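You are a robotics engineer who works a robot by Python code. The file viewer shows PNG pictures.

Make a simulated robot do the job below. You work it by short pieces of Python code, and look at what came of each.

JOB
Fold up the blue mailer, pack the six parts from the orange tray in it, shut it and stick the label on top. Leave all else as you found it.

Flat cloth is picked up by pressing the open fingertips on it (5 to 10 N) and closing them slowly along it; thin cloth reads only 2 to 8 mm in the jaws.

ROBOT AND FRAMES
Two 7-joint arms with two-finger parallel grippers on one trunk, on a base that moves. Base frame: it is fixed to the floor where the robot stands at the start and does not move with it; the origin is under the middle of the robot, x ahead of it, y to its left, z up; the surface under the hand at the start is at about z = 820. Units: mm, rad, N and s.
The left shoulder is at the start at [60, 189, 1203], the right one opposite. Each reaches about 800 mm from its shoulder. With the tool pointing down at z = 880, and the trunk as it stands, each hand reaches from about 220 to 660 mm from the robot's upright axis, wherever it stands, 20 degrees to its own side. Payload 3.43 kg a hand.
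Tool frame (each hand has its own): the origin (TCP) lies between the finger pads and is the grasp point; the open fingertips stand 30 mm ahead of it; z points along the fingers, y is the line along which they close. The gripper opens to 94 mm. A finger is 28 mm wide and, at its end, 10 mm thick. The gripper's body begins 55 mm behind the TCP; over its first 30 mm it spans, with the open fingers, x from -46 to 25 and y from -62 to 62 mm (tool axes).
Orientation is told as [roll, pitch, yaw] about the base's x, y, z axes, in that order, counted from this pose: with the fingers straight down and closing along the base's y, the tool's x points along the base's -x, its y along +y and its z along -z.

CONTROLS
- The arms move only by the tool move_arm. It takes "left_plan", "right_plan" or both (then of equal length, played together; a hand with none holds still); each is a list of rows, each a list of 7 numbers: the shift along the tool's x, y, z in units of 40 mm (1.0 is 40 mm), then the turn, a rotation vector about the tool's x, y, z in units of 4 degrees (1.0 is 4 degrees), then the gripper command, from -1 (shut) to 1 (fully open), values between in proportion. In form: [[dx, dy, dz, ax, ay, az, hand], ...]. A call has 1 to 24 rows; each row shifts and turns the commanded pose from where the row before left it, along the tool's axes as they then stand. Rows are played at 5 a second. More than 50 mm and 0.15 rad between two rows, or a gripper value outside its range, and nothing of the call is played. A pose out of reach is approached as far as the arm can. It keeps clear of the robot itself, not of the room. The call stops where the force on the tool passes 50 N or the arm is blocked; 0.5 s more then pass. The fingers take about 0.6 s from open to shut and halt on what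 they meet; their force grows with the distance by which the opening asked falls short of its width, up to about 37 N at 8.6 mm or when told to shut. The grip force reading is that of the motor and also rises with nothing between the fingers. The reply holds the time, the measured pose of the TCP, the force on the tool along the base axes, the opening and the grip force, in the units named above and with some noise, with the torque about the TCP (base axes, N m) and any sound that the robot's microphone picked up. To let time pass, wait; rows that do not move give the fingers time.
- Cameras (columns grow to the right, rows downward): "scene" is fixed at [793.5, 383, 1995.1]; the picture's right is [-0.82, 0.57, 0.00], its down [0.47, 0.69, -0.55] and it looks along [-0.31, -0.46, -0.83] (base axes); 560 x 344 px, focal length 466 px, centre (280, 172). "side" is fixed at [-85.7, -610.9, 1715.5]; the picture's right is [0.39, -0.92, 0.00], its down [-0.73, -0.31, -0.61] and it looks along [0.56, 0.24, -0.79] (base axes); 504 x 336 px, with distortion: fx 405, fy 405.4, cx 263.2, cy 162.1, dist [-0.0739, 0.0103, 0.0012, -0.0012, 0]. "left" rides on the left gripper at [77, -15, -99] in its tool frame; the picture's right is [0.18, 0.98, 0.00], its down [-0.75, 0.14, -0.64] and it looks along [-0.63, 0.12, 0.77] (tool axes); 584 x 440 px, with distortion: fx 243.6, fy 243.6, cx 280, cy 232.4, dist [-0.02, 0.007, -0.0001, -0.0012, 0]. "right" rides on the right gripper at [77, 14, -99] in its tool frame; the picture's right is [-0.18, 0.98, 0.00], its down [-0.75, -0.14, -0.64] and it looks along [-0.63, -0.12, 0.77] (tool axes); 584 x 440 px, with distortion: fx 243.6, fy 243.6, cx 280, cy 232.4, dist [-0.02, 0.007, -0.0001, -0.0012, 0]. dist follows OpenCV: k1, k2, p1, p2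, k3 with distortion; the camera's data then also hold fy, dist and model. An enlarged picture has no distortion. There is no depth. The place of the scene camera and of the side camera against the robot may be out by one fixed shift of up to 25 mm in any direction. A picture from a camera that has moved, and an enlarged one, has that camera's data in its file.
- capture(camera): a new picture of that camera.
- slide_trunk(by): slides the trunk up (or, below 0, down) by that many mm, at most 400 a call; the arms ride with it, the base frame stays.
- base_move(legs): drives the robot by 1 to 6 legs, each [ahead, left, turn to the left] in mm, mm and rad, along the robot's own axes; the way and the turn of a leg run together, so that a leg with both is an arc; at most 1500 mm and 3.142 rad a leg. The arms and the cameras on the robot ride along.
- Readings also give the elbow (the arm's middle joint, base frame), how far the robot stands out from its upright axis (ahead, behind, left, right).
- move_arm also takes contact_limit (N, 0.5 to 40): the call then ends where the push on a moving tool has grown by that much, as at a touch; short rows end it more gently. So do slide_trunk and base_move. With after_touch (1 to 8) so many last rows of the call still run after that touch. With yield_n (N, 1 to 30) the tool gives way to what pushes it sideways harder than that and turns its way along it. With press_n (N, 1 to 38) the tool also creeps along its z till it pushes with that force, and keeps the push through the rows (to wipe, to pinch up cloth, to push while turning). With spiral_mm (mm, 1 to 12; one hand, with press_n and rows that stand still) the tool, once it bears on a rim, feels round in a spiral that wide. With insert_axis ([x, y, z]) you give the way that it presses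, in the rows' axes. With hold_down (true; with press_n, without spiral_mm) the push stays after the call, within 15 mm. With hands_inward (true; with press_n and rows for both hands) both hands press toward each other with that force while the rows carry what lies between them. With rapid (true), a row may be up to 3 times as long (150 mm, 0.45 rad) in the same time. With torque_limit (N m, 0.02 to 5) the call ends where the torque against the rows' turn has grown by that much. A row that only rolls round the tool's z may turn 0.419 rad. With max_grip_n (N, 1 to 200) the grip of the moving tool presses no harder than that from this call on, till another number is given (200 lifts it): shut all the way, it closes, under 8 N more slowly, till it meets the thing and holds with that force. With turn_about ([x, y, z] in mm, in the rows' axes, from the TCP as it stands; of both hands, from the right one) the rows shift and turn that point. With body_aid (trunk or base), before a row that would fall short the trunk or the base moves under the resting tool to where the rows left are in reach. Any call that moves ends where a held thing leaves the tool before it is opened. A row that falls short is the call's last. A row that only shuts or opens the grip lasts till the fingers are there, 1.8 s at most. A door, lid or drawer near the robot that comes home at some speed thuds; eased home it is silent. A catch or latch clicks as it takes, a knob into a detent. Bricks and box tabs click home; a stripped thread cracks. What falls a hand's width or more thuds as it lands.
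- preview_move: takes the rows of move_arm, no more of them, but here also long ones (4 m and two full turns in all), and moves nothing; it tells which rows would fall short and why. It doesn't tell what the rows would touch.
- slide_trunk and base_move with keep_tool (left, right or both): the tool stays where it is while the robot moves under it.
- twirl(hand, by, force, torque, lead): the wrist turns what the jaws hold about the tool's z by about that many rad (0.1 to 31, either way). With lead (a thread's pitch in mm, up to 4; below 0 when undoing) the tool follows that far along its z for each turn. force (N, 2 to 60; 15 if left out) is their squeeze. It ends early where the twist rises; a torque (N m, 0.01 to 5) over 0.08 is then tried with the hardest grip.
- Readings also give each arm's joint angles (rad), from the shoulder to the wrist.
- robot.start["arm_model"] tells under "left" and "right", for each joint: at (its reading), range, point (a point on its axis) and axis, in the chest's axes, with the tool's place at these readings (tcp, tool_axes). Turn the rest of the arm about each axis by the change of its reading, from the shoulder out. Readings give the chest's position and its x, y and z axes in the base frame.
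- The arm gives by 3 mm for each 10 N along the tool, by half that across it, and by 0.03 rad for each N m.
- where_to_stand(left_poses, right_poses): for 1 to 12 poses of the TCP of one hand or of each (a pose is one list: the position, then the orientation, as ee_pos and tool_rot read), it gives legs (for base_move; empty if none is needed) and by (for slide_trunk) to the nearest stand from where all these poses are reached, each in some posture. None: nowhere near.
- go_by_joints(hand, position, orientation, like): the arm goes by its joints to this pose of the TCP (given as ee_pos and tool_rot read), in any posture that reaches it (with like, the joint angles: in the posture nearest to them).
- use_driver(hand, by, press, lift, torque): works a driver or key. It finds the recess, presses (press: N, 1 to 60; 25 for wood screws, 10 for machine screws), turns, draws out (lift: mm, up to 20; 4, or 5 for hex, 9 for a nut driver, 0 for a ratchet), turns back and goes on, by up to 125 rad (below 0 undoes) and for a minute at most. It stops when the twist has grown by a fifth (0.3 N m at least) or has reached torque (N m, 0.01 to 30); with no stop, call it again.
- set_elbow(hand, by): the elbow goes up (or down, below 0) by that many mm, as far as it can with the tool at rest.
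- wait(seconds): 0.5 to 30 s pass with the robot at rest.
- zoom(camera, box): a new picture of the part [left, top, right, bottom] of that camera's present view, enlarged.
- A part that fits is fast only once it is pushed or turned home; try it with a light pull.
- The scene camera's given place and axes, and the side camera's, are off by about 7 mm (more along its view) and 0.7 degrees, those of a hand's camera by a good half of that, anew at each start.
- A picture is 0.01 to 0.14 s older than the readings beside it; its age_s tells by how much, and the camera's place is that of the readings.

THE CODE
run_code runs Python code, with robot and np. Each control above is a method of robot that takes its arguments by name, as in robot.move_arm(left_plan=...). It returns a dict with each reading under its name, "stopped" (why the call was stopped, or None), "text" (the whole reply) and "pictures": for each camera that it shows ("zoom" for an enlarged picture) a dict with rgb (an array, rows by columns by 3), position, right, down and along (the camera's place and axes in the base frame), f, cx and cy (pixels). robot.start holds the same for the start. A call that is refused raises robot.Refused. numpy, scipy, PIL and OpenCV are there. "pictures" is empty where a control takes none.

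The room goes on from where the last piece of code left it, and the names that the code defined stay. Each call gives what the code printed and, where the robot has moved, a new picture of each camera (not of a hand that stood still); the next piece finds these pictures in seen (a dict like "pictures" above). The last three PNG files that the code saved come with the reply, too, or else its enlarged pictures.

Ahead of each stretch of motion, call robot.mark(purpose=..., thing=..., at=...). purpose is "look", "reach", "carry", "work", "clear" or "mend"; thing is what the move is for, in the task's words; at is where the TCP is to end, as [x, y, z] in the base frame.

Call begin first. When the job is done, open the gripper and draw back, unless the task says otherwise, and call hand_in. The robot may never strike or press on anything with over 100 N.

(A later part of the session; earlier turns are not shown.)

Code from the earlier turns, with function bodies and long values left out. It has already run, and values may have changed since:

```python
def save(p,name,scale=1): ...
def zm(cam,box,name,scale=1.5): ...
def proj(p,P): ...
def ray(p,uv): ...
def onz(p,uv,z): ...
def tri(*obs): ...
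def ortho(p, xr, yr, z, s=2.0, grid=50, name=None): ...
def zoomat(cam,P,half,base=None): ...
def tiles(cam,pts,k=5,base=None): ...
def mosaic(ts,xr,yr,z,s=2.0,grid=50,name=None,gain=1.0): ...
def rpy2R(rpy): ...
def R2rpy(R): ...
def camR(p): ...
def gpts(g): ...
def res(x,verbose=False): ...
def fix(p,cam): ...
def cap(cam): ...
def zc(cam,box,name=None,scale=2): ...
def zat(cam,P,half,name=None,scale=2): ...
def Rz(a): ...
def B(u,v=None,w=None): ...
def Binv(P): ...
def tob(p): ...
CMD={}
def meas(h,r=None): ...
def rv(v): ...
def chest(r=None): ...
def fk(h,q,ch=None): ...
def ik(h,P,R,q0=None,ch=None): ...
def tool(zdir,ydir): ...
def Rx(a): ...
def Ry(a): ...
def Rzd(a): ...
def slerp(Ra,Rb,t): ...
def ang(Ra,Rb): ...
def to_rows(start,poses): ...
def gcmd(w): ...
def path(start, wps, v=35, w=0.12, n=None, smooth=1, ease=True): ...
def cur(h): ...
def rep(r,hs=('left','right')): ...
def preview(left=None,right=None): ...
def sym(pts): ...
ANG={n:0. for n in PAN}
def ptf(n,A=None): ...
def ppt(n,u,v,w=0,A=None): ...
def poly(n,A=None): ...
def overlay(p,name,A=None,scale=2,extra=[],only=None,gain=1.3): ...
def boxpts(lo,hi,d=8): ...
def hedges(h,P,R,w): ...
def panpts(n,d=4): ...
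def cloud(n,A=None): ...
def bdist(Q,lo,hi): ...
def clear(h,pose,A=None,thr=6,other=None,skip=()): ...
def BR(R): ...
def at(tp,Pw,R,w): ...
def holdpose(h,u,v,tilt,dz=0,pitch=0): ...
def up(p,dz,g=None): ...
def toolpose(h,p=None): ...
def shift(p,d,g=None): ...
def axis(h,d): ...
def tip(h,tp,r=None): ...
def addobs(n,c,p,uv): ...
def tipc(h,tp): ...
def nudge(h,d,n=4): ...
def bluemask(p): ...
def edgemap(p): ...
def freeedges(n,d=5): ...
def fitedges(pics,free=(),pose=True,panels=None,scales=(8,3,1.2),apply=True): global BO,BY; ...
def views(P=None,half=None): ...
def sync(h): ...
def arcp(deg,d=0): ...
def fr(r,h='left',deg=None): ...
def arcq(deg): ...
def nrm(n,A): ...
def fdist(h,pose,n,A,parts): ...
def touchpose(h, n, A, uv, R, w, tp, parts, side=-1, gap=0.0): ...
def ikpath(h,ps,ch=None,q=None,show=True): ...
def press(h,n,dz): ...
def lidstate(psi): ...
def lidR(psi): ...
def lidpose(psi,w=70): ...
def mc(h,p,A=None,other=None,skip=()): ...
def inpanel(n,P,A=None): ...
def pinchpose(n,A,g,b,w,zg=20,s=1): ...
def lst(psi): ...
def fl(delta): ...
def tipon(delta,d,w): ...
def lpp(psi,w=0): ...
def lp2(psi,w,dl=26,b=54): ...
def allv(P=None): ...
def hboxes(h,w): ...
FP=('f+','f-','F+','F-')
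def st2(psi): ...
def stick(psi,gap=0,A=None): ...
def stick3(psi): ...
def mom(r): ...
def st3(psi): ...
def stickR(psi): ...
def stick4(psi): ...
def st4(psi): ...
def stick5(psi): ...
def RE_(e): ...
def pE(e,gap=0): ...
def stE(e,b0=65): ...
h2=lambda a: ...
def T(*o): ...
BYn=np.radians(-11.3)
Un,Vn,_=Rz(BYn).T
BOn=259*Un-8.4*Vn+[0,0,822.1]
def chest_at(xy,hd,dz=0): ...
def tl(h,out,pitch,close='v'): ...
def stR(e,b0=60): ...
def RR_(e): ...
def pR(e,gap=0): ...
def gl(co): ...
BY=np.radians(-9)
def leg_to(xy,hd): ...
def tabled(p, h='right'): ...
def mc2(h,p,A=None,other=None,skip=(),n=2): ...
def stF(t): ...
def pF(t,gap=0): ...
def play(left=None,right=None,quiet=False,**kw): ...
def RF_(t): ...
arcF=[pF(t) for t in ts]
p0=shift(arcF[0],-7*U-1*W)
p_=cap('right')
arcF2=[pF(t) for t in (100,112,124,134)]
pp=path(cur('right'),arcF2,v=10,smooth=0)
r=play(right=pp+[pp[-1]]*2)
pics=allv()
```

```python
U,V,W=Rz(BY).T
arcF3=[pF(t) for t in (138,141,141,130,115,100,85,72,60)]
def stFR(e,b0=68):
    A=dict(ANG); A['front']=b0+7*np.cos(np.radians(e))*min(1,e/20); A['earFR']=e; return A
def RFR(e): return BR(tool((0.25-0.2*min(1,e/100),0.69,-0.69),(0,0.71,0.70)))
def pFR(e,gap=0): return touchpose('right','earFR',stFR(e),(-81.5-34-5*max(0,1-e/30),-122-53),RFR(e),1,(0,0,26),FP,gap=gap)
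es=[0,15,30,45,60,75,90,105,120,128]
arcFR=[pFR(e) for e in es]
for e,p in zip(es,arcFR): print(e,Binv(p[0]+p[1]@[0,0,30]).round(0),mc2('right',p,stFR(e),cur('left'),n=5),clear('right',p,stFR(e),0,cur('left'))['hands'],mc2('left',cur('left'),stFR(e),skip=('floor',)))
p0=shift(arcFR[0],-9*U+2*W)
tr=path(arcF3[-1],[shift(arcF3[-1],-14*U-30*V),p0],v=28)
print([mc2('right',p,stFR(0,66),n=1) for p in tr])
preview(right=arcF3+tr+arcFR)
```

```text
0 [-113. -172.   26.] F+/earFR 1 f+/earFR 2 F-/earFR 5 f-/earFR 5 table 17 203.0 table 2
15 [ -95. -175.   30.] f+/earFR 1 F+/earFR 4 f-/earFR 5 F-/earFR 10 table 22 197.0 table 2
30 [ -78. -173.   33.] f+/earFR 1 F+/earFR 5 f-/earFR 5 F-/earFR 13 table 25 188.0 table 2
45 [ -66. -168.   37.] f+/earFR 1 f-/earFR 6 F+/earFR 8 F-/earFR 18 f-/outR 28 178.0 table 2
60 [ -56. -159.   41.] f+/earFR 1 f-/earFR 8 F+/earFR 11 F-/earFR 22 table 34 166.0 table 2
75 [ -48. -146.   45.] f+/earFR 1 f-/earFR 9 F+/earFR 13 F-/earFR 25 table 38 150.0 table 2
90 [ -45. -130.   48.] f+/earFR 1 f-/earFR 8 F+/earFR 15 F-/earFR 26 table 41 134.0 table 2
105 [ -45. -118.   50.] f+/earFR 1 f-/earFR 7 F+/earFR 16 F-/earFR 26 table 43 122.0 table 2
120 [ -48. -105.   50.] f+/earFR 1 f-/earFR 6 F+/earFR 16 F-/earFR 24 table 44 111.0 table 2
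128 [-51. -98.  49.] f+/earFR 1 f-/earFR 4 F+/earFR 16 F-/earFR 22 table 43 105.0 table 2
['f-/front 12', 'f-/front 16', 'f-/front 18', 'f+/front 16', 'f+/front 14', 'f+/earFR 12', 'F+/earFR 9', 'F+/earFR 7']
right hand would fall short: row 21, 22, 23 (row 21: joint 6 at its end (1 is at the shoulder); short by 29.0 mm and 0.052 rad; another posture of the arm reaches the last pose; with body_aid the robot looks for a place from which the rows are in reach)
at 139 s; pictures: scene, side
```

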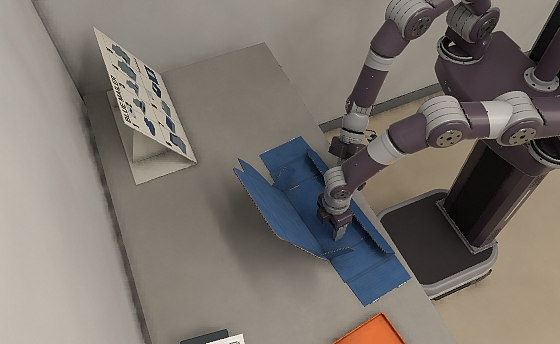

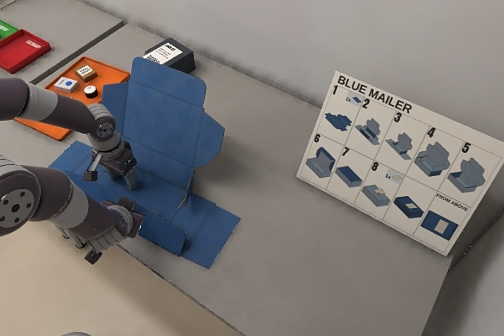

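```python
def RFR(e): return BR(tool((0.30,0.64,-0.71),(0,0.74,0.67)))
arcFR=[pFR(e) for e in es]
p0=shift(arcFR[0],-9*U+2*W)
tr=path(arcF3[-1],[shift(arcF3[-1],-14*U-30*V),p0],v=28)
print([mc2('right',p,stFR(0,66),n=1) for p in tr])
pv=preview(right=arcF3+tr+arcFR)
if 'every row' in pv['text']:
    r=play(right=arcF3[:3]+[arcF3[2]]); print(np.array(r['right_mean force'])@Rz(BY))
    robot.mark(purpose='reach',thing='blue mailer: front-right ear',at=[float(a) for a in p0[0]])
    r=play(right=arcF3[3:]+tr)
    ANG['front']=68
    pics=allv(); A=fitedges(pics,free=('front',),scales=(5,2.5,1.2)); overlay(pics[5],'a.png'); overlay(pics[1],'b.png')
```

```text
['f-/front 12', 'f-/front 16', 'f-/front 17', 'f+/front 15', 'f+/earFR 12', 'F+/earFR 9', 'F+/earFR 7']
every row is in reach
t 140.0 stopped: None {'left_mean force': [-1.62, 1.86, 28.32], 'left_still pressing with': 30, 'right_mean force': [-8.06, -2.69, 2.8], "right joints allow a turn about the tool's z of": [5.585, -1.222], 'stops so far': '1, the hardest at 61 N'}
  right P [ 253.2 -125.6  880.9] cmd-P [ 3.6  -3.58 -0.87] dR 0.4 F [-8.1, -3.1, 2.5] T [-0.01, 0.09, -0.06] w 0.0 28.3 q [-0.1   0.53  1.16  1.2   2.15  0.53 -2.24]
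[-7.82 -3.32  2.8 ]
t 143.9 stopped: None {'left_still pressing with': 30, "right joints allow a turn about the tool's z of": [4.712, -1.745], 'stops so far': '1, the hardest at 61 N'}
  right P [ 177.6 -257.3  871.3] cmd-P [ 0.31 -3.09 -0.13] dR 0.3 F [0.0, 0.2, -0.3] T [0.01, 0.0, -0.02] w 0.0 28.2 q [ 0.43  0.79  0.85  1.28  1.24  0.83 -1.58]
fit [322.33 -79.51 822.1 ] -4.53 {'front': np.float64(71.9)} inliers 1010 of 1996
at 144 s; pictures: scene, right, side, a.png, b.png
```

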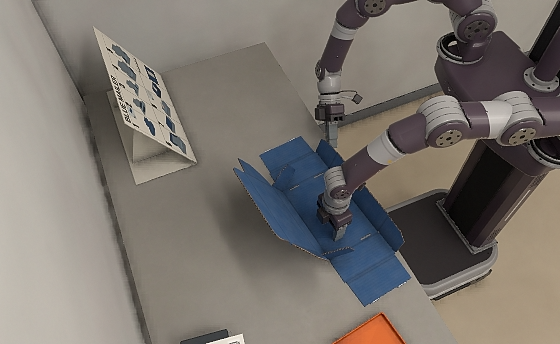

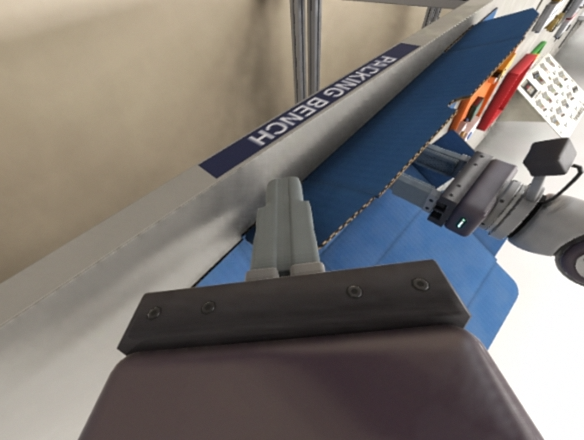

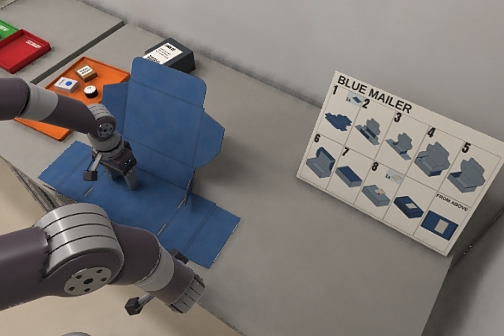

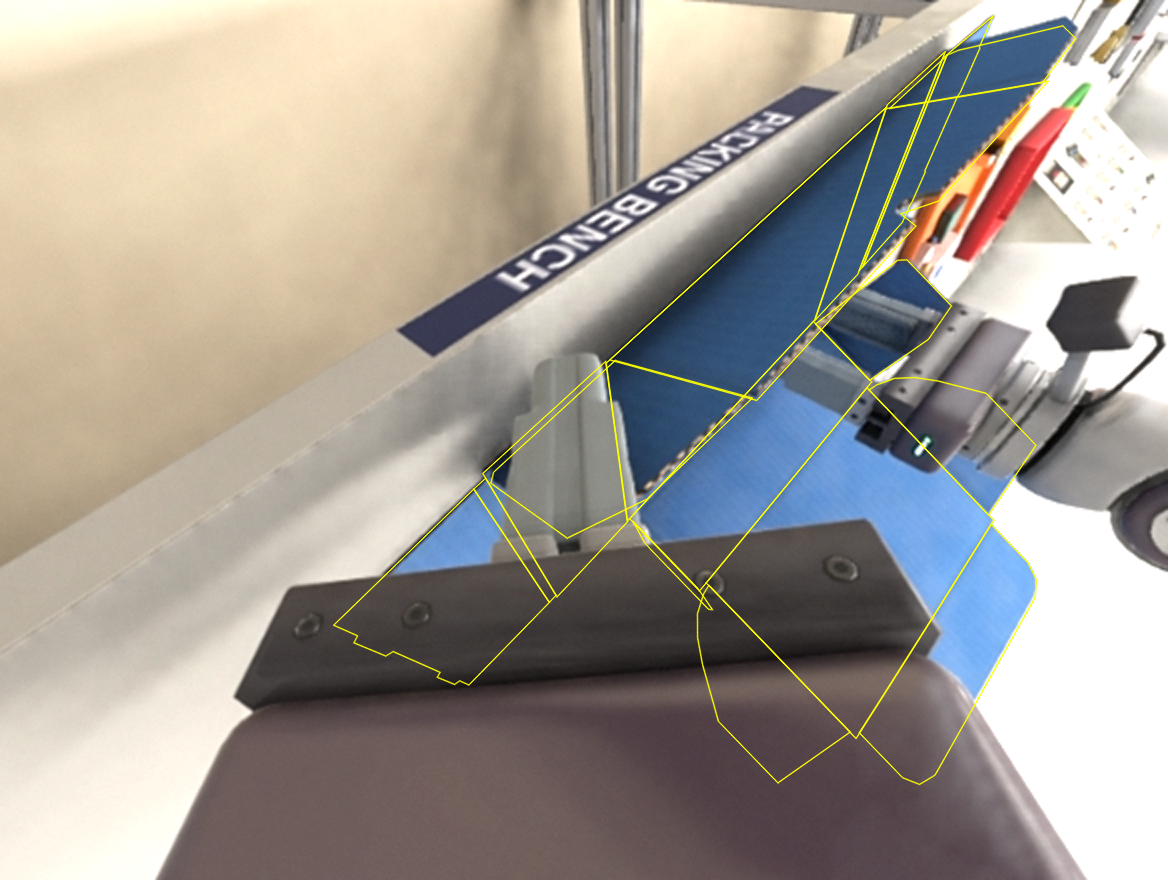

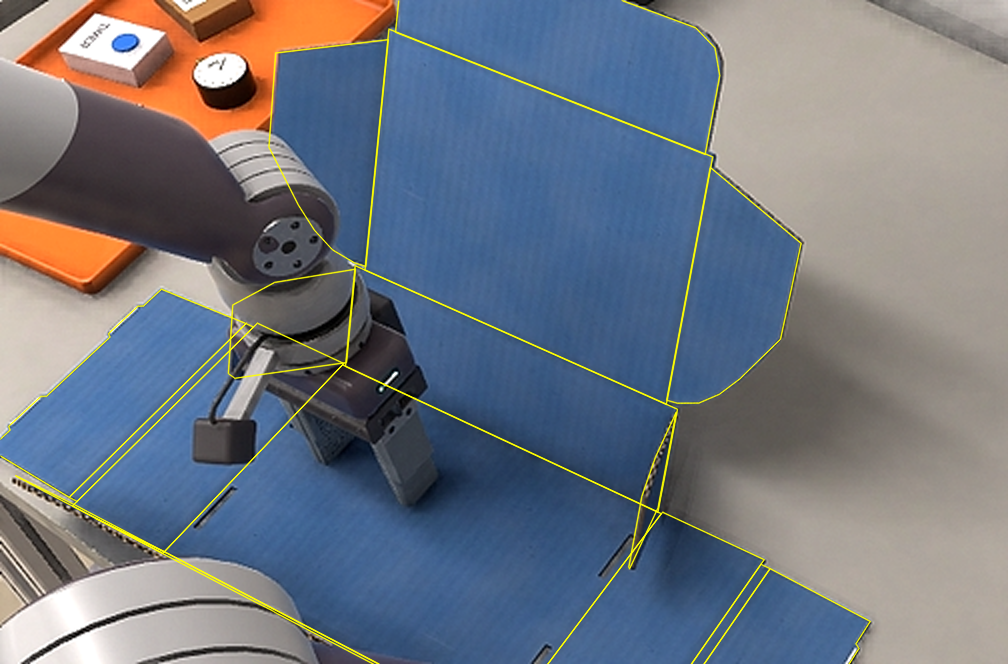

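```python
sync('right'); ANG['front']=70
def stFR(e,b0=71):
    A=dict(ANG); A['front']=b0+5*max(0,np.cos(np.radians(e)))*min(1,e/20); A['earFR']=e; return A
es=[0,15,30,45,60,75,90,105,120,134]
arcFR=[pFR(e) for e in es]
pp=path(cur('right'),arcFR,v=13,smooth=0); print(len(pp))
robot.mark(purpose='work',thing='blue mailer: fold front-right ear in',at=[float(a) for a in pp[-1][0]])
r=play(right=pp+[pp[-1]]*2); print(np.array(r['right_mean force'])@Rz(BY))
ANG.update(stFR(133))
pics=allv(); A=fitedges(pics,free=('front','earFR'),scales=(5,2.5,1.2)); overlay(pics[5],'a.png'); overlay(pics[0],'b.png')
```

```text
12
t 147.4 stopped: None {'left_mean force': [-4.22, 1.82, 30.37], 'left_still pressing with': 30, 'right_mean force': [-0.12, -0.79, 0.69], "right joints allow a turn about the tool's z of": [4.538, -1.92], 'stops so far': '1, the hardest at 61 N'}
  right P [ 262.  -190.6  890.1] cmd-P [-1.21  1.47 -1.8 ] dR 0.3 F [0.3, 0.6, 0.2] T [0.02, 0.03, 0.01] w 0.0 28.5 q [ 0.17  0.84  0.76  1.18  1.34  0.8  -1.37]
[-0.06 -0.8   0.69]
fit [322.41 -79.34 822.1 ] -4.53 {'front': np.float64(75.8), 'earFR': np.float64(132.7)} inliers 941 of 1926
at 147 s; pictures: scene, right, side, a.png, b.png
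```

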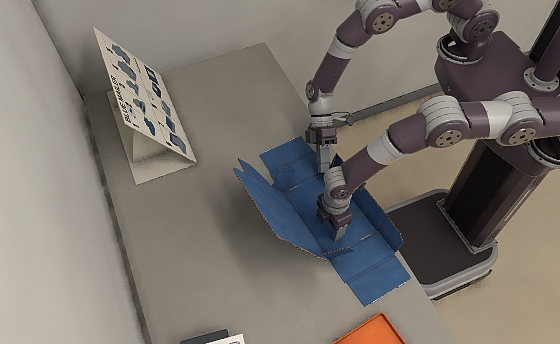

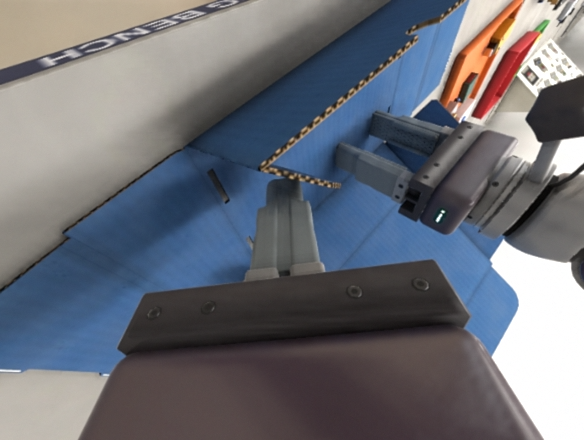

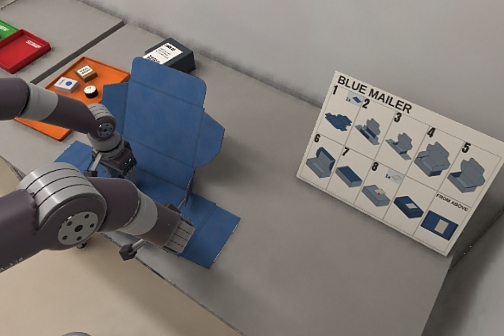

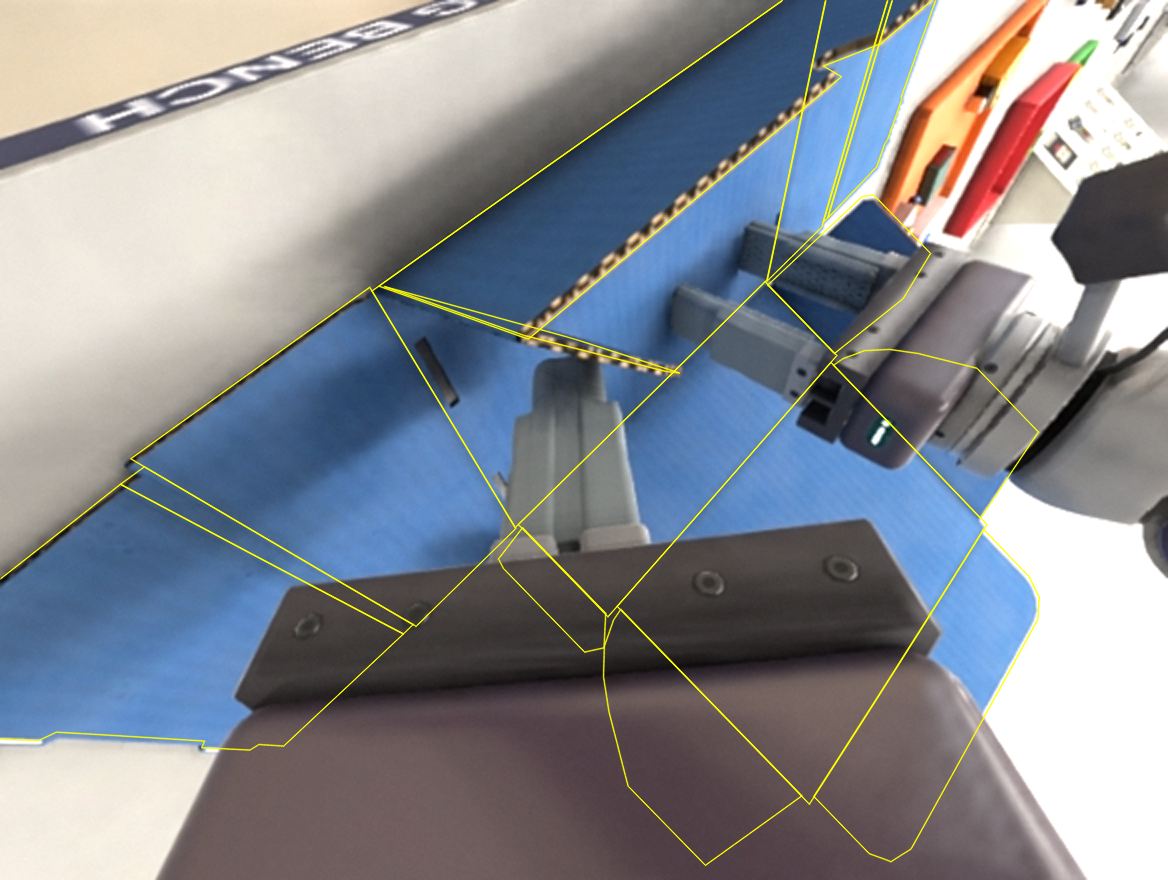

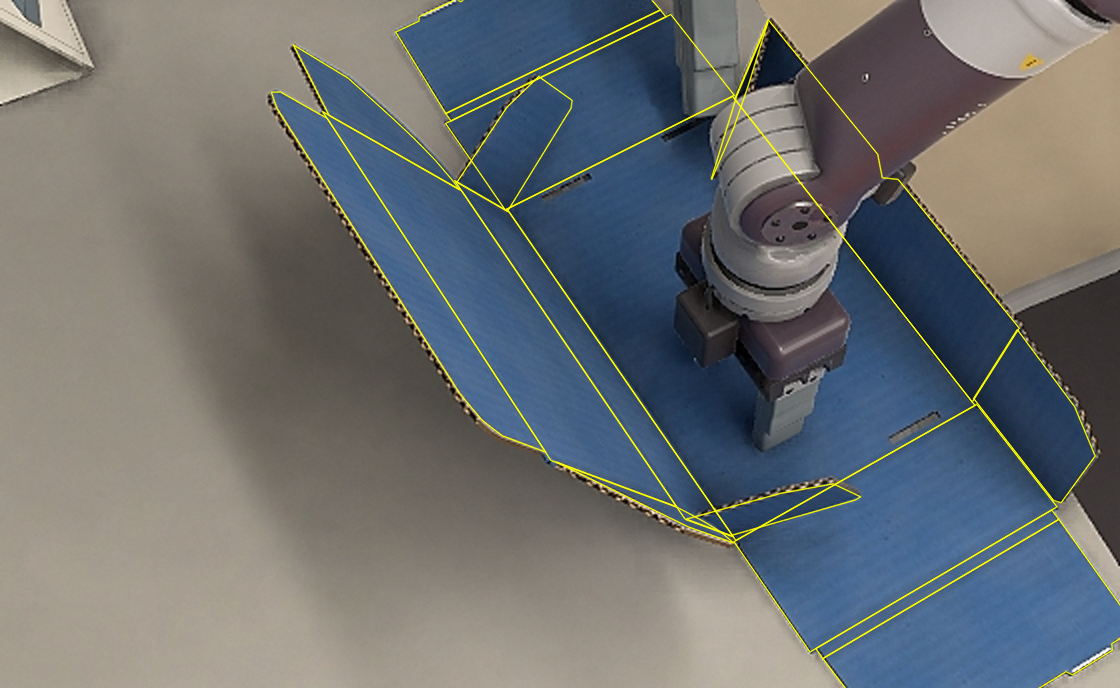

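```python
U,V,W=Rz(BY).T
bk=[pFR(e) for e in (138,138,125,110,95,80,64)]
robot.mark(purpose='clear',thing='blue mailer: front-right ear',at=[float(a) for a in bk[-1][0]])
ANG.update(front=70,earFR=70,back=61)
RHn=Rz(np.radians(-8))@tool((0,0,-1),(0,1,0))
dr=at((0,0,30),B(-60,0,6),RHn,76)
wR=[shift(bk[-1],52*W-14*V-4*U), at((0,0,30),B(-52,-95,112),slerp(bk[-1][1],RHn,0.55),25), at((0,0,30),B(-50,-12,85),RHn,70), at((0,0,30),B(-54,0,35),RHn,76), dr]
pr_=bk+path(bk[-1],wR,v=30,w=0.13)
sync('left'); c=cur('left')
RFL=Rz(BYn)@tool((0.30,-0.64,-0.71),(0,0.74,-0.67))
wait_=(BOn+Rz(BYn)@np.array([-150,205,75.]),RFL,gcmd(1))
wL=[up(c,60),at((0,0,30),B(-20,95,115),slerp(c[1],RFL,0.2),40),at((0,0,30),B(-130,190,105),slerp(c[1],RFL,0.7),10),wait_]
pl_=[c]*5+path(c,wL,v=32,w=0.13)
n=max(len(pl_),len(pr_)); print(len(pl_),len(pr_))
for i in range(n):
    a=pl_[min(i,len(pl_)-1)]; b=pr_[min(i,len(pr_)-1)]
    print(i,'L',mc2('left',a,n=1,skip=('floor',)),'| R',mc2('right',b,n=2),'| hands',clear('left',a,None,0,b)['hands'])
pv=preview(left=pl_,right=pr_)
```

```text
19 20
0 L table 3 | R F-/earFR -4 F+/earFR 12 | hands 99.0
1 L table 3 | R F-/earFR -4 F+/earFR 12 | hands 99.0
2 L table 3 | R F-/earFR -7 F+/earFR 5 | hands 107.0
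3 L table 3 | R F-/earFR -6 F+/earFR -4 | hands 119.0
4 L table 3 | R F+/earFR -7 f-/earFR -4 | hands 132.0
5 L table 22 | R f+/earFR -5 f-/earFR -0 | hands 148.0
6 L table 46 | R f+/earFR 5 f-/earFR 14 | hands 166.0
7 L table 70 | R f+/earFR 8 f-/earFR 16 | hands 179.0
8 L table 88 | R f+/earFR 12 f-/earFR 18 | hands 196.0
9 L table 101 | R f+/earFR 18 f-/earFR 18 | hands 204.0
10 L table 107 | R f-/earFR 15 f+/earFR 25 | hands 201.0
11 L table 105 | R f-/earFR 19 table 97 | hands 197.0
12 L table 102 | R table 101 | hands 195.0
13 L table 100 | R table 98 | hands 189.0
14 L table 100 | R table 92 | hands 181.0
15 L table 96 | R table 86 | hands 175.0
16 L table 92 | R table 72 | hands 175.0
17 L table 93 | R f-/front 27 table 48 | hands 183.0
18 L table 97 | R f-/front 16 f+/front 20 | hands 187.0
19 L table 97 | R f+/floor 7 f-/floor 7 | hands 180.0
every row is in reach
at 147 s; pictures: scene, side
```

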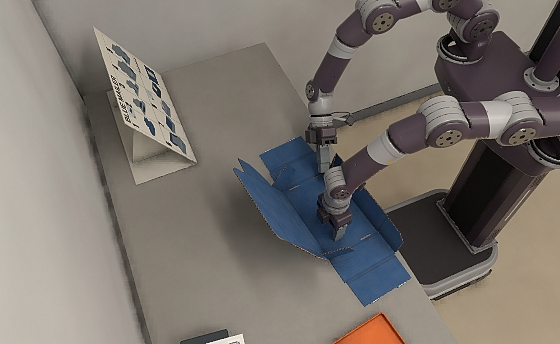

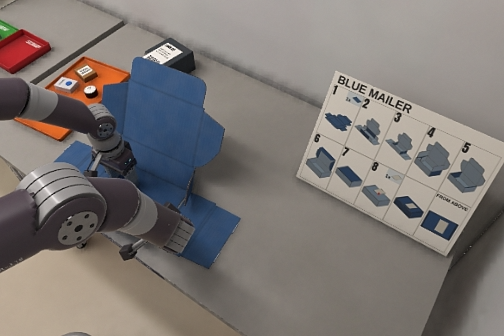

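```python
r=play(right=bk,quiet=True)
pr_=path(cur('right'),wR,v=30,w=0.13); pl_=path(c,wL,v=32,w=0.13)
robot.mark(purpose='reach',thing='blue mailer: inside of its front wall',at=[float(a) for a in dr[0]])
r=play(left=pl_,right=pr_); sync('left'); sync('right')
pics=allv(); A=fitedges(pics,free=('front','earFR','back'),scales=(5,2.5,1.2)); overlay(pics[5],'a.png'); overlay(pics[4],'b.png')
print(Binv(CMD['right'][0]))
```

```text
t 153.9 stopped: None {"left joints allow a turn about the tool's z of": [1.222, -5.411], "right joints allow a turn about the tool's z of": [2.618, -3.316], 'stops so far': '1, the hardest at 61 N'}
  left P [146.5 175.3 884.5] cmd-P [-1.09 -3.87 12.6 ] dR 0.2 F [-1.2, -0.7, -0.2] T [-0.01, -0.01, 0.02] w 0.0 28.8 q [ 0.68  0.8   0.67  1.9   1.58  0.76 -2.23]
  right P [265.  -76.6 857.7] cmd-P [-2.41  2.    0.4 ] dR 0.2 F [0.0, 0.2, 0.1] T [0.01, -0.02, -0.01] w 76.4 0.1 q [-0.4   1.03  0.36  1.25  0.    0.49  0.34]
fit [321.97 -79.43 822.1 ] -4.57 {'front': np.float64(69.1), 'earFR': np.float64(70.3), 'back': np.float64(60.5)} inliers 1159 of 2082
[-57.43  -1.1   35.54]
at 154 s; pictures: scene, right, left, side, a.png, b.png
```

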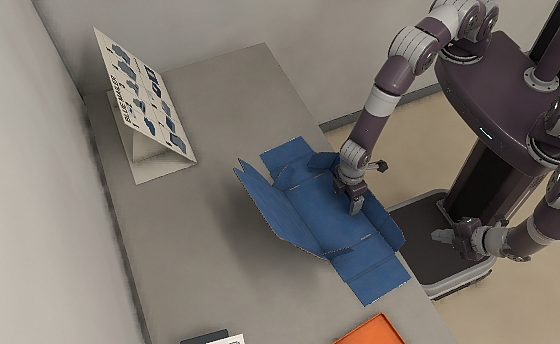

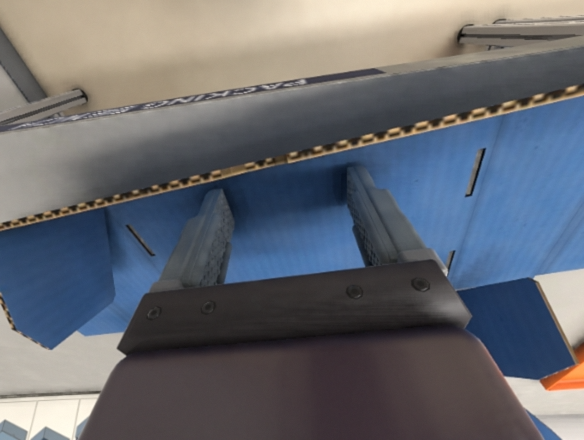

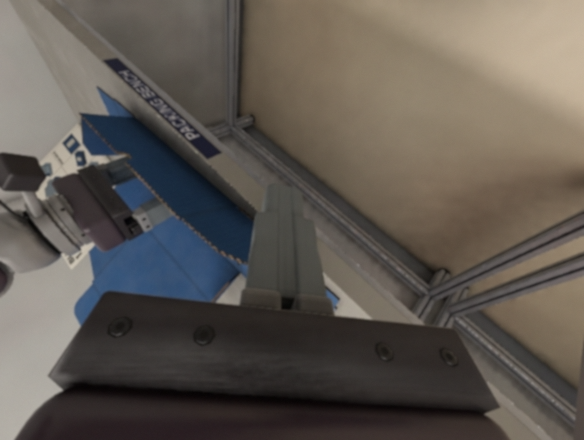

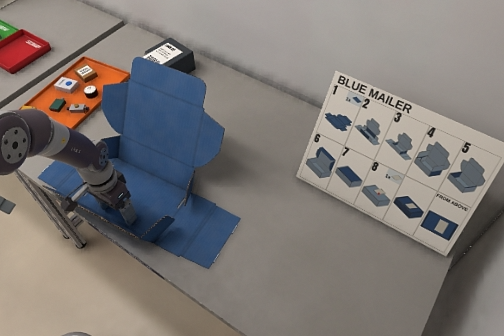

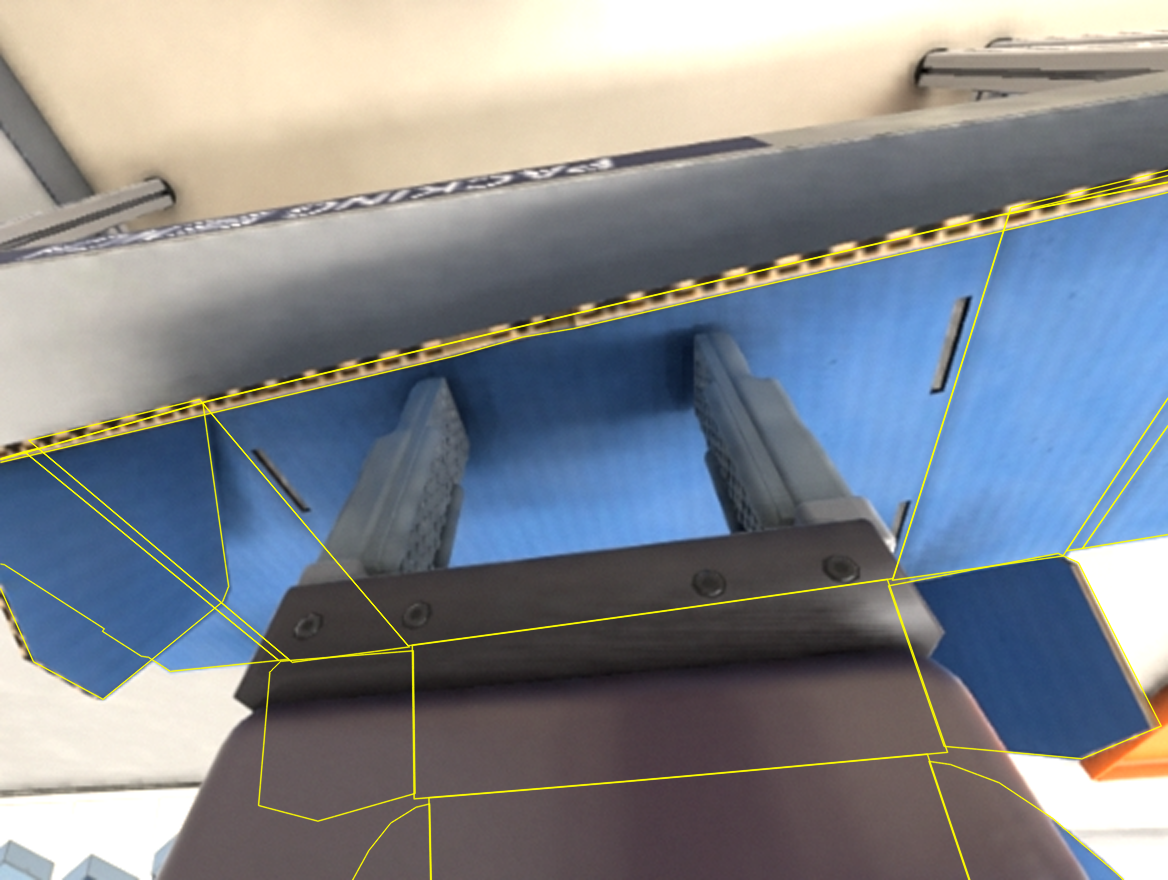

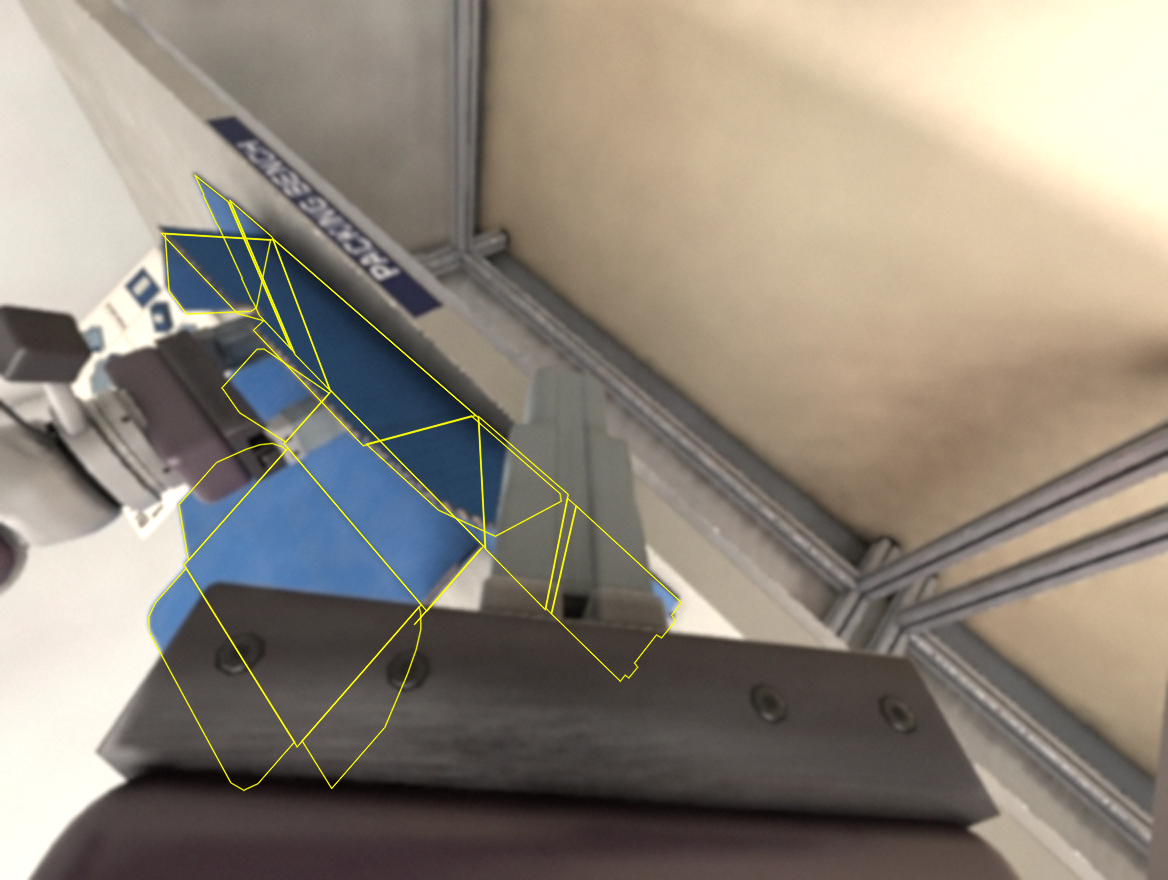

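```python
BOn=259*Un-14.8*Vn+[0,0,822.1]
RHn=Rz(BYn)@tool((0,0,-1),(0,1,0))
d1=at((0,0,30),BOn+Rz(BYn)@np.array([-69,0,5.]),RHn,76)
pp=path(cur('right'),[(shift(cur('right'),-12*Un)[0],RHn,gcmd(76)),d1],v=11,w=0.03,smooth=0); print(len(pp))
robot.mark(purpose='work',thing='blue mailer: draw it over the table edge',at=[float(a) for a in d1[0]])
r=play(right=pp+[pp[-1]])
BO,BY=BOn.copy(),BYn
pics=allv(); A=fitedges(pics,free=(),scales=(15,6,2.5,1.2)); overlay(pics[4],'a.png'); overlay(pics[0],'b.png'); print(214-Un@BO)
```

```text
10
t 156.2 stopped: None {"right joints allow a turn about the tool's z of": [2.443, -3.491], 'stops so far': '1, the hardest at 61 N'}
  right P [180.6 -51.1 859.2] cmd-P [ 2.82 -0.64 -2.1 ] dR 0.4 F [-0.3, 0.1, -0.5] T [0.02, -0.02, -0.01] w 76.4 0.1 q [-0.52  0.84  0.52  1.53 -0.02  0.25  0.53]
fit [248.51 -64.43 822.1 ] -11.01 {} inliers 781 of 2029
-42.31293257883715
at 156 s; pictures: scene, right, side, a.png, b.png
```

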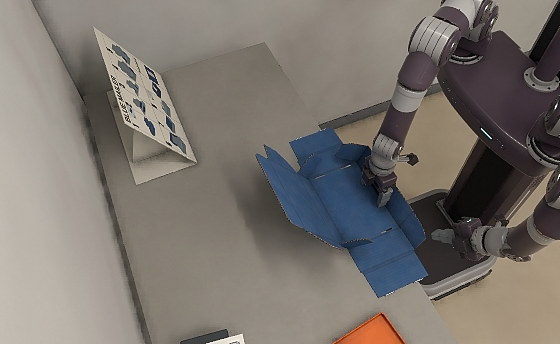

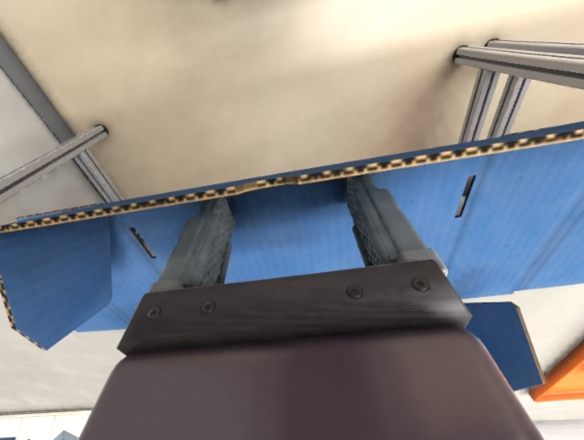

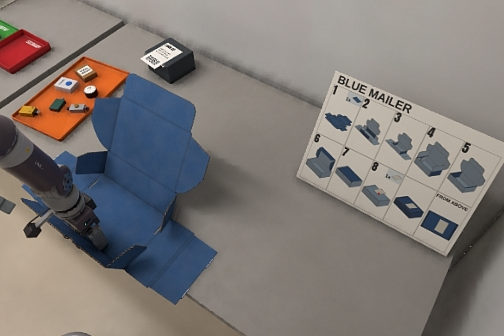

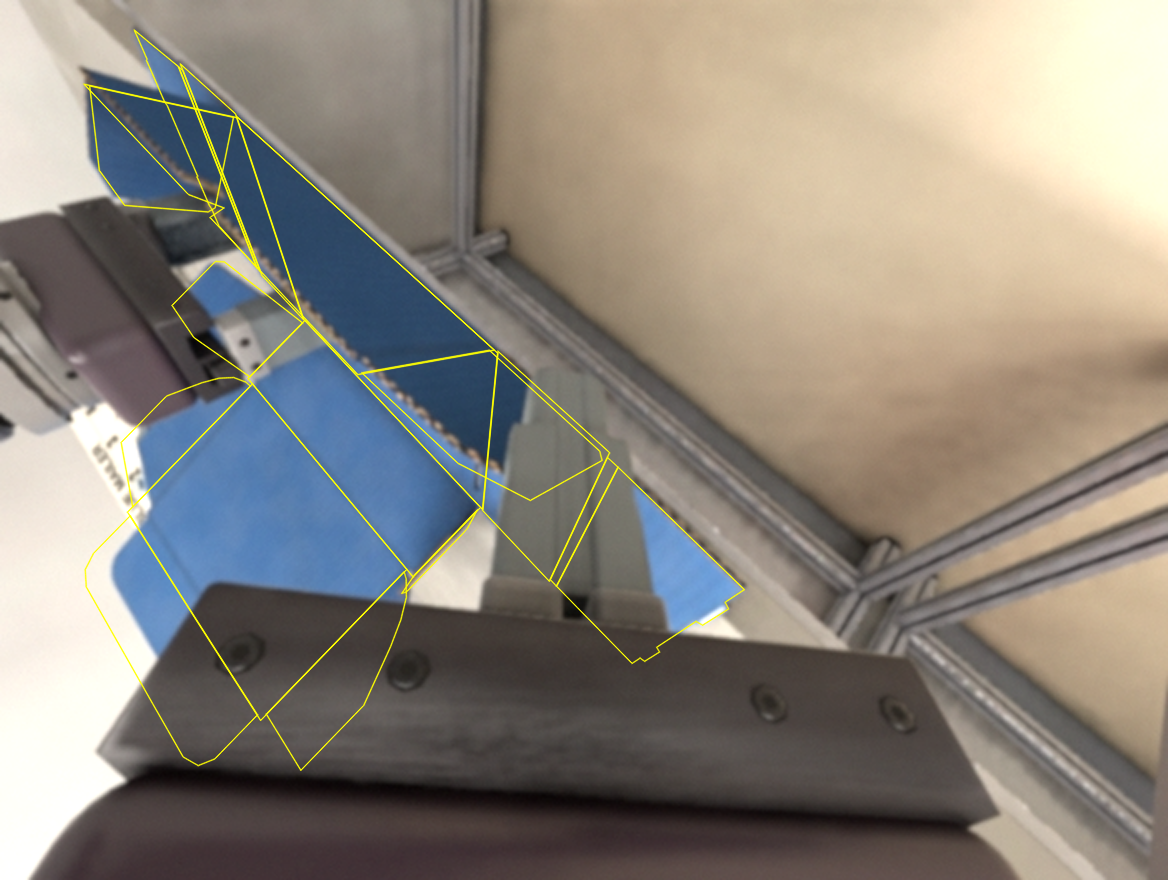

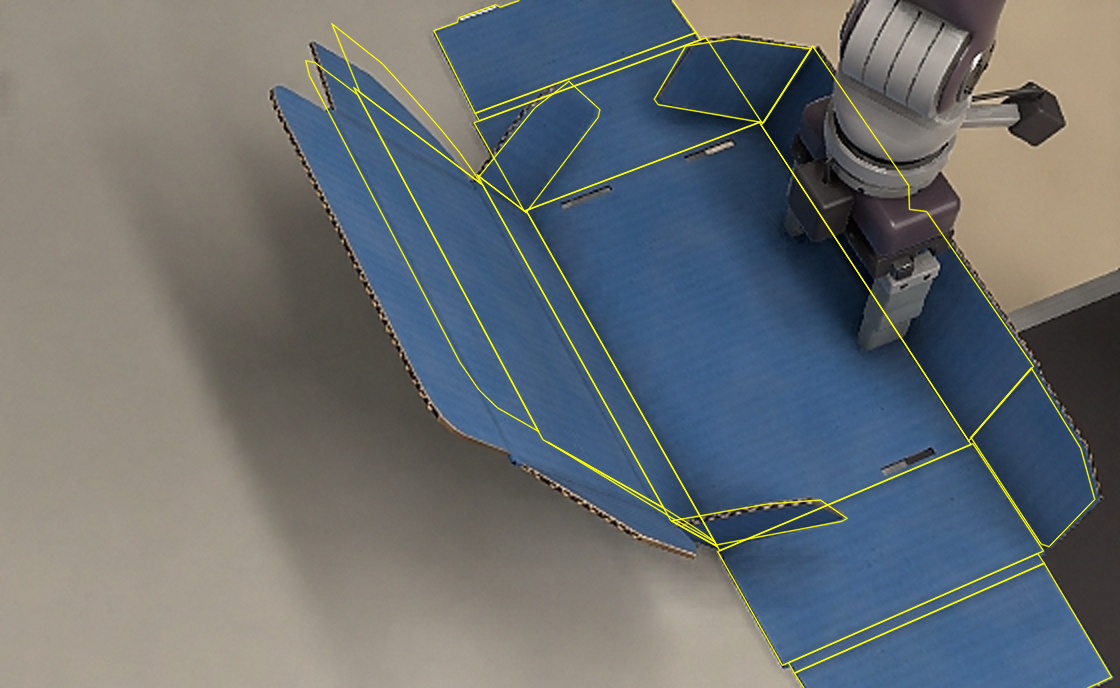

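```python
ANG['back']=56; A=fitedges(pics,free=('front','back','lid','earFR','earBR','earBL','dustL'),scales=(5,2.5,1.2)); U,V,W=Rz(BY).T
sync('right')
hp=at((0,0,30),B(12,-45,5),BR(tool((0,0,-1),(0,1,0))),56)
pr_=path(cur('right'),[up(shift(cur('right'),20*U),4),hp],v=25)
def stFL(e,b0=ANG['front']+2):
    A=dict(ANG); A['front']=b0+5*max(0,np.cos(np.radians(e)))*min(1,e/20); A['earFL']=e; return A
def pFL(e,gap=0): return touchpose('left','earFL',stFL(e),(-81.5-34-5*max(0,1-e/30),122+53),BR(tool((0.26-0.1*min(1,e/100),-0.66,-0.71),(0,0.73,-0.68))),1,(0,0,26),FP,gap=gap)
es=[0,15,30,45,60,75,90,105,120,134]
arcFL=[pFL(e) for e in es]
p0=shift(arcFL[0],-9*U)
pl_=path(cur('left'),[p0],n=len(pr_))
print([mc2('left',p,n=1) for p in pl_]); print([mc2('right',p,n=1,skip=('floor',)) for p in pr_]); print(clear('left',arcFL[-1],stFL(134),0,hp))
pv=preview(left=pl_+arcFL,right=pr_)
if 'every row' in pv['text']:
    robot.mark(purpose='reach',thing='blue mailer: floor and front-left ear',at=[float(a) for a in p0[0]])
    r=play(left=pl_,right=pr_); r=press('right',22,5); sync('left')
    pics=allv(); A=fitedges(pics,free=('front','back','lid'),scales=(4,1.2)); overlay(pics[4],'a.png'); overlay(pics[0],'b.png')
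```

```text
fit [248.8  -63.72 822.1 ] -11.01 {'front': np.float64(66.6), 'back': np.float64(56.2), 'lid': np.float64(0.2), 'earFR': np.float64(70.4), 'earBR': np.float64(69.6), 'earBL': np.float64(70.7), 'dustL': np.float64(27.6)} inliers 1198 of 2025
['f-/earFL 18', 'f-/earFL 16', 'f-/earFL 13', 'f-/earFL 10', 'F-/earFL 7']
['table 10', 'table 10', 'table 9', 'table 8', 'table 7']
{'hands': 93.0}
every row is in reach
t 157.7 stopped: None {"left joints allow a turn about the tool's z of": [1.396, -5.236], "right joints allow a turn about the tool's z of": [2.618, -3.316], 'stops so far': '1, the hardest at 61 N'}
  left P [159.4 148.4 869.3] cmd-P [-0.13  1.01  0.01] dR 0.3 F [0.1, -1.4, 0.3] T [-0.01, 0.01, -0.01] w 0.0 28.5 q [ 0.56  0.87  0.66  1.83  1.61  0.77 -2.15]
  right P [ 253.8 -110.9  858.1] cmd-P [-1.82  0.72 -1.  ] dR 0.5 F [0.8, 0.3, -0.9] T [0.01, -0.03, 0.02] w 56.0 0.0 q [-0.33  0.98  0.41  1.32  0.01  0.43  0.31]
t 158.6 stopped: None {'right_still pressing with': 22, "right joints allow a turn about the tool's z of": [2.618, -3.316], 'stops so far': '1, the hardest at 61 N'}
  right P [ 254.3 -110.2  852.7] cmd-P [-0.56 -0.19 -3.  ] dR 0.5 F [-4.3, -2.0, 28.0] T [-0.19, 0.2, -0.03] w 56.0 0.8 q [-0.33  1.    0.4   1.29  0.    0.44  0.32]
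fit [248.64 -63.53 822.1 ] -11.01 {'front': np.float64(66.8), 'back': np.float64(56.3), 'lid': np.float64(0.2)} inliers 1096 of 1969
at 159 s; pictures: scene, right, left, side, a.png, b.png
```

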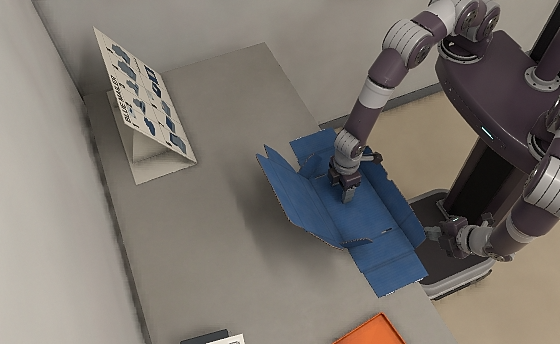

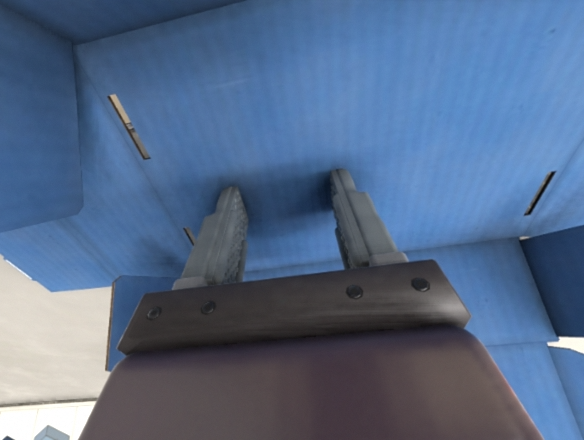

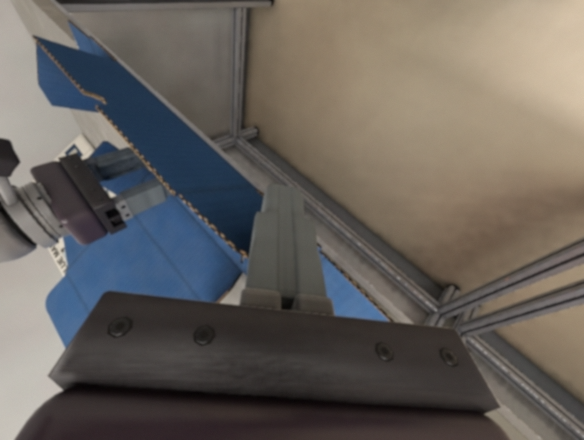

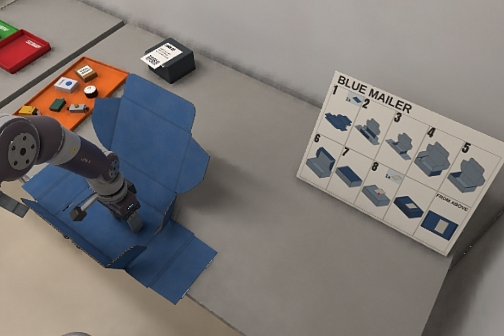

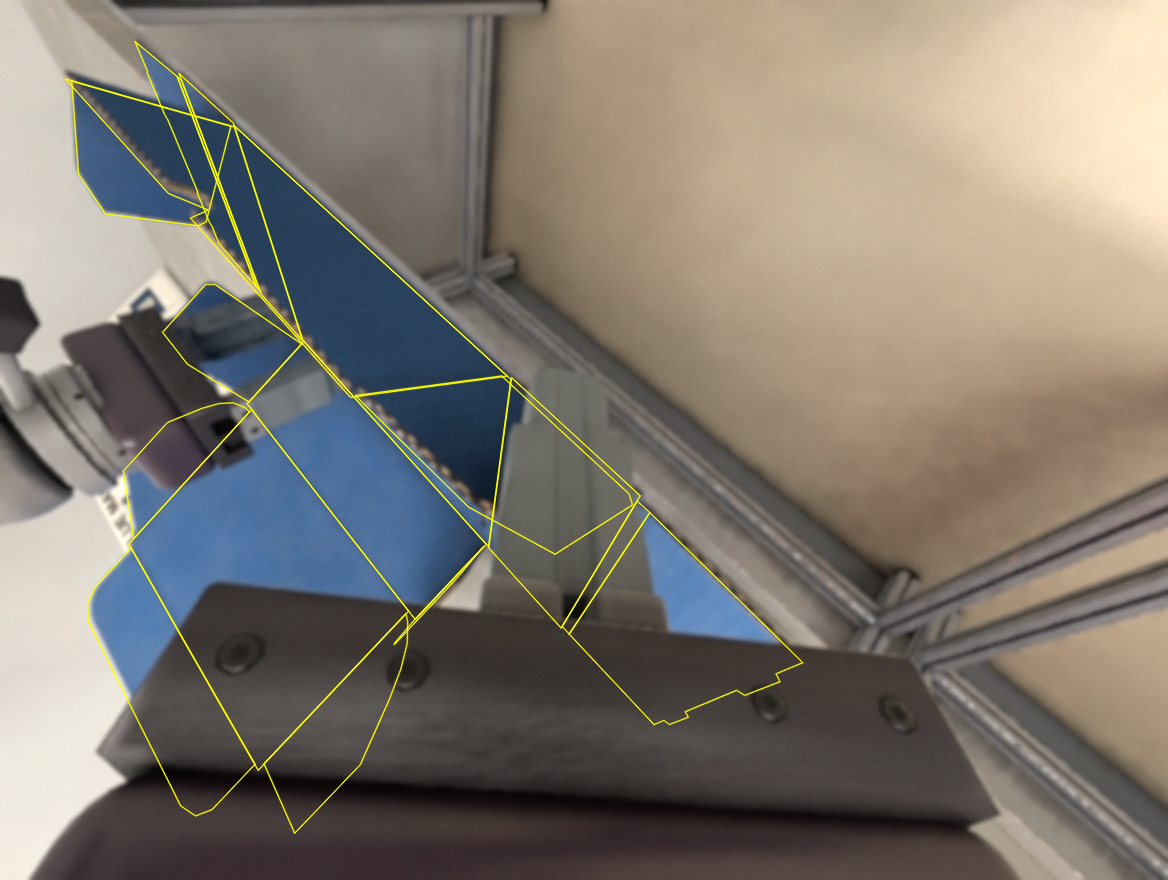

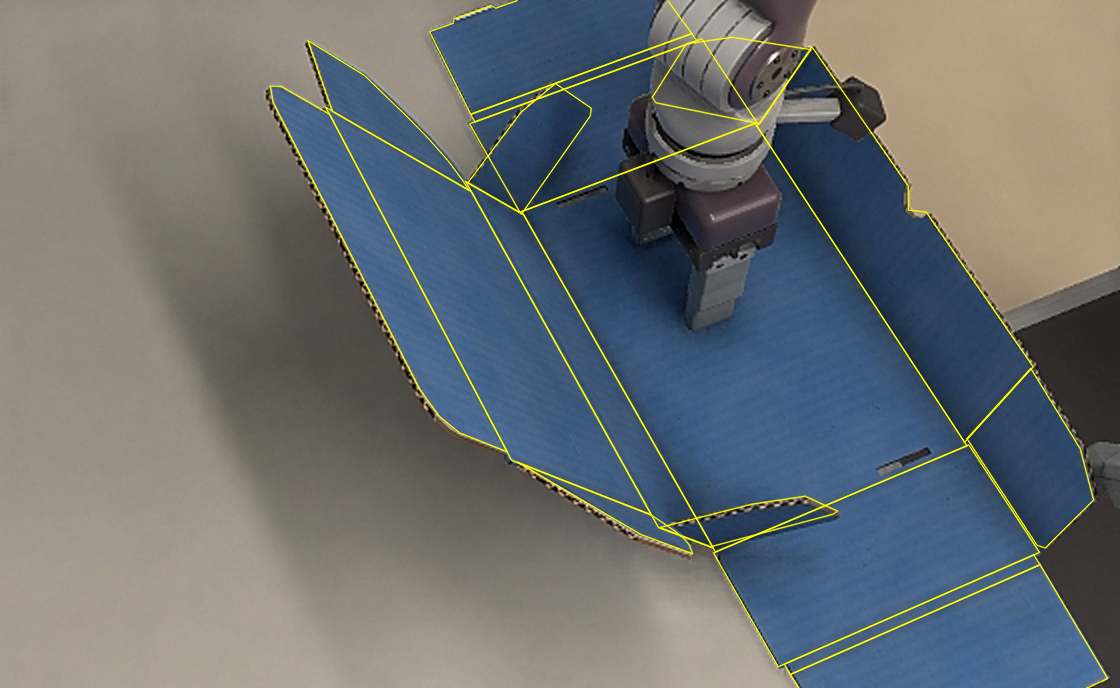

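```python
U,V,W=Rz(BY).T
arcFL=[pFL(e) for e in (0,15,30,45,60,75,90,105,120,132,138)]
pp=path(cur('left'),arcFL,v=13,smooth=0)
robot.mark(purpose='work',thing='blue mailer: fold front-left ear in',at=[float(a) for a in pp[-1][0]])
r=play(left=pp+[pp[-1]]*2); print(np.array(r['left_mean force'])@Rz(BY))
ANG.update(stFL(135))
pics=allv(); A=fitedges(pics,free=('front','earFL'),scales=(5,2.5,1.2)); overlay(pics[4],'a.png'); overlay(pics[0],'b.png')
```

```text
t 162.3 stopped: None {'left_mean force': [0.1, 0.64, 0.62], 'right_mean force': [-4.16, -1.25, 22.52], 'right_still pressing with': 22, "left joints allow a turn about the tool's z of": [1.745, -4.712], 'stops so far': '1, the hardest at 61 N'}
  left P [219.   53.8 888.3] cmd-P [-2.23  1.43  0.76] dR 0.3 F [1.3, 0.5, -0.2] T [0.01, 0.01, 0.01] w 0.0 28.8 q [ 0.18  0.87  0.52  1.74  1.63  0.76 -1.73]
[-0.02  0.65  0.62]
fit [248.67 -63.64 822.1 ] -10.98 {'front': np.float64(73.5), 'earFL': np.float64(139.9)} inliers 1053 of 1888
at 162 s; pictures: scene, left, side, a.png, b.png
```

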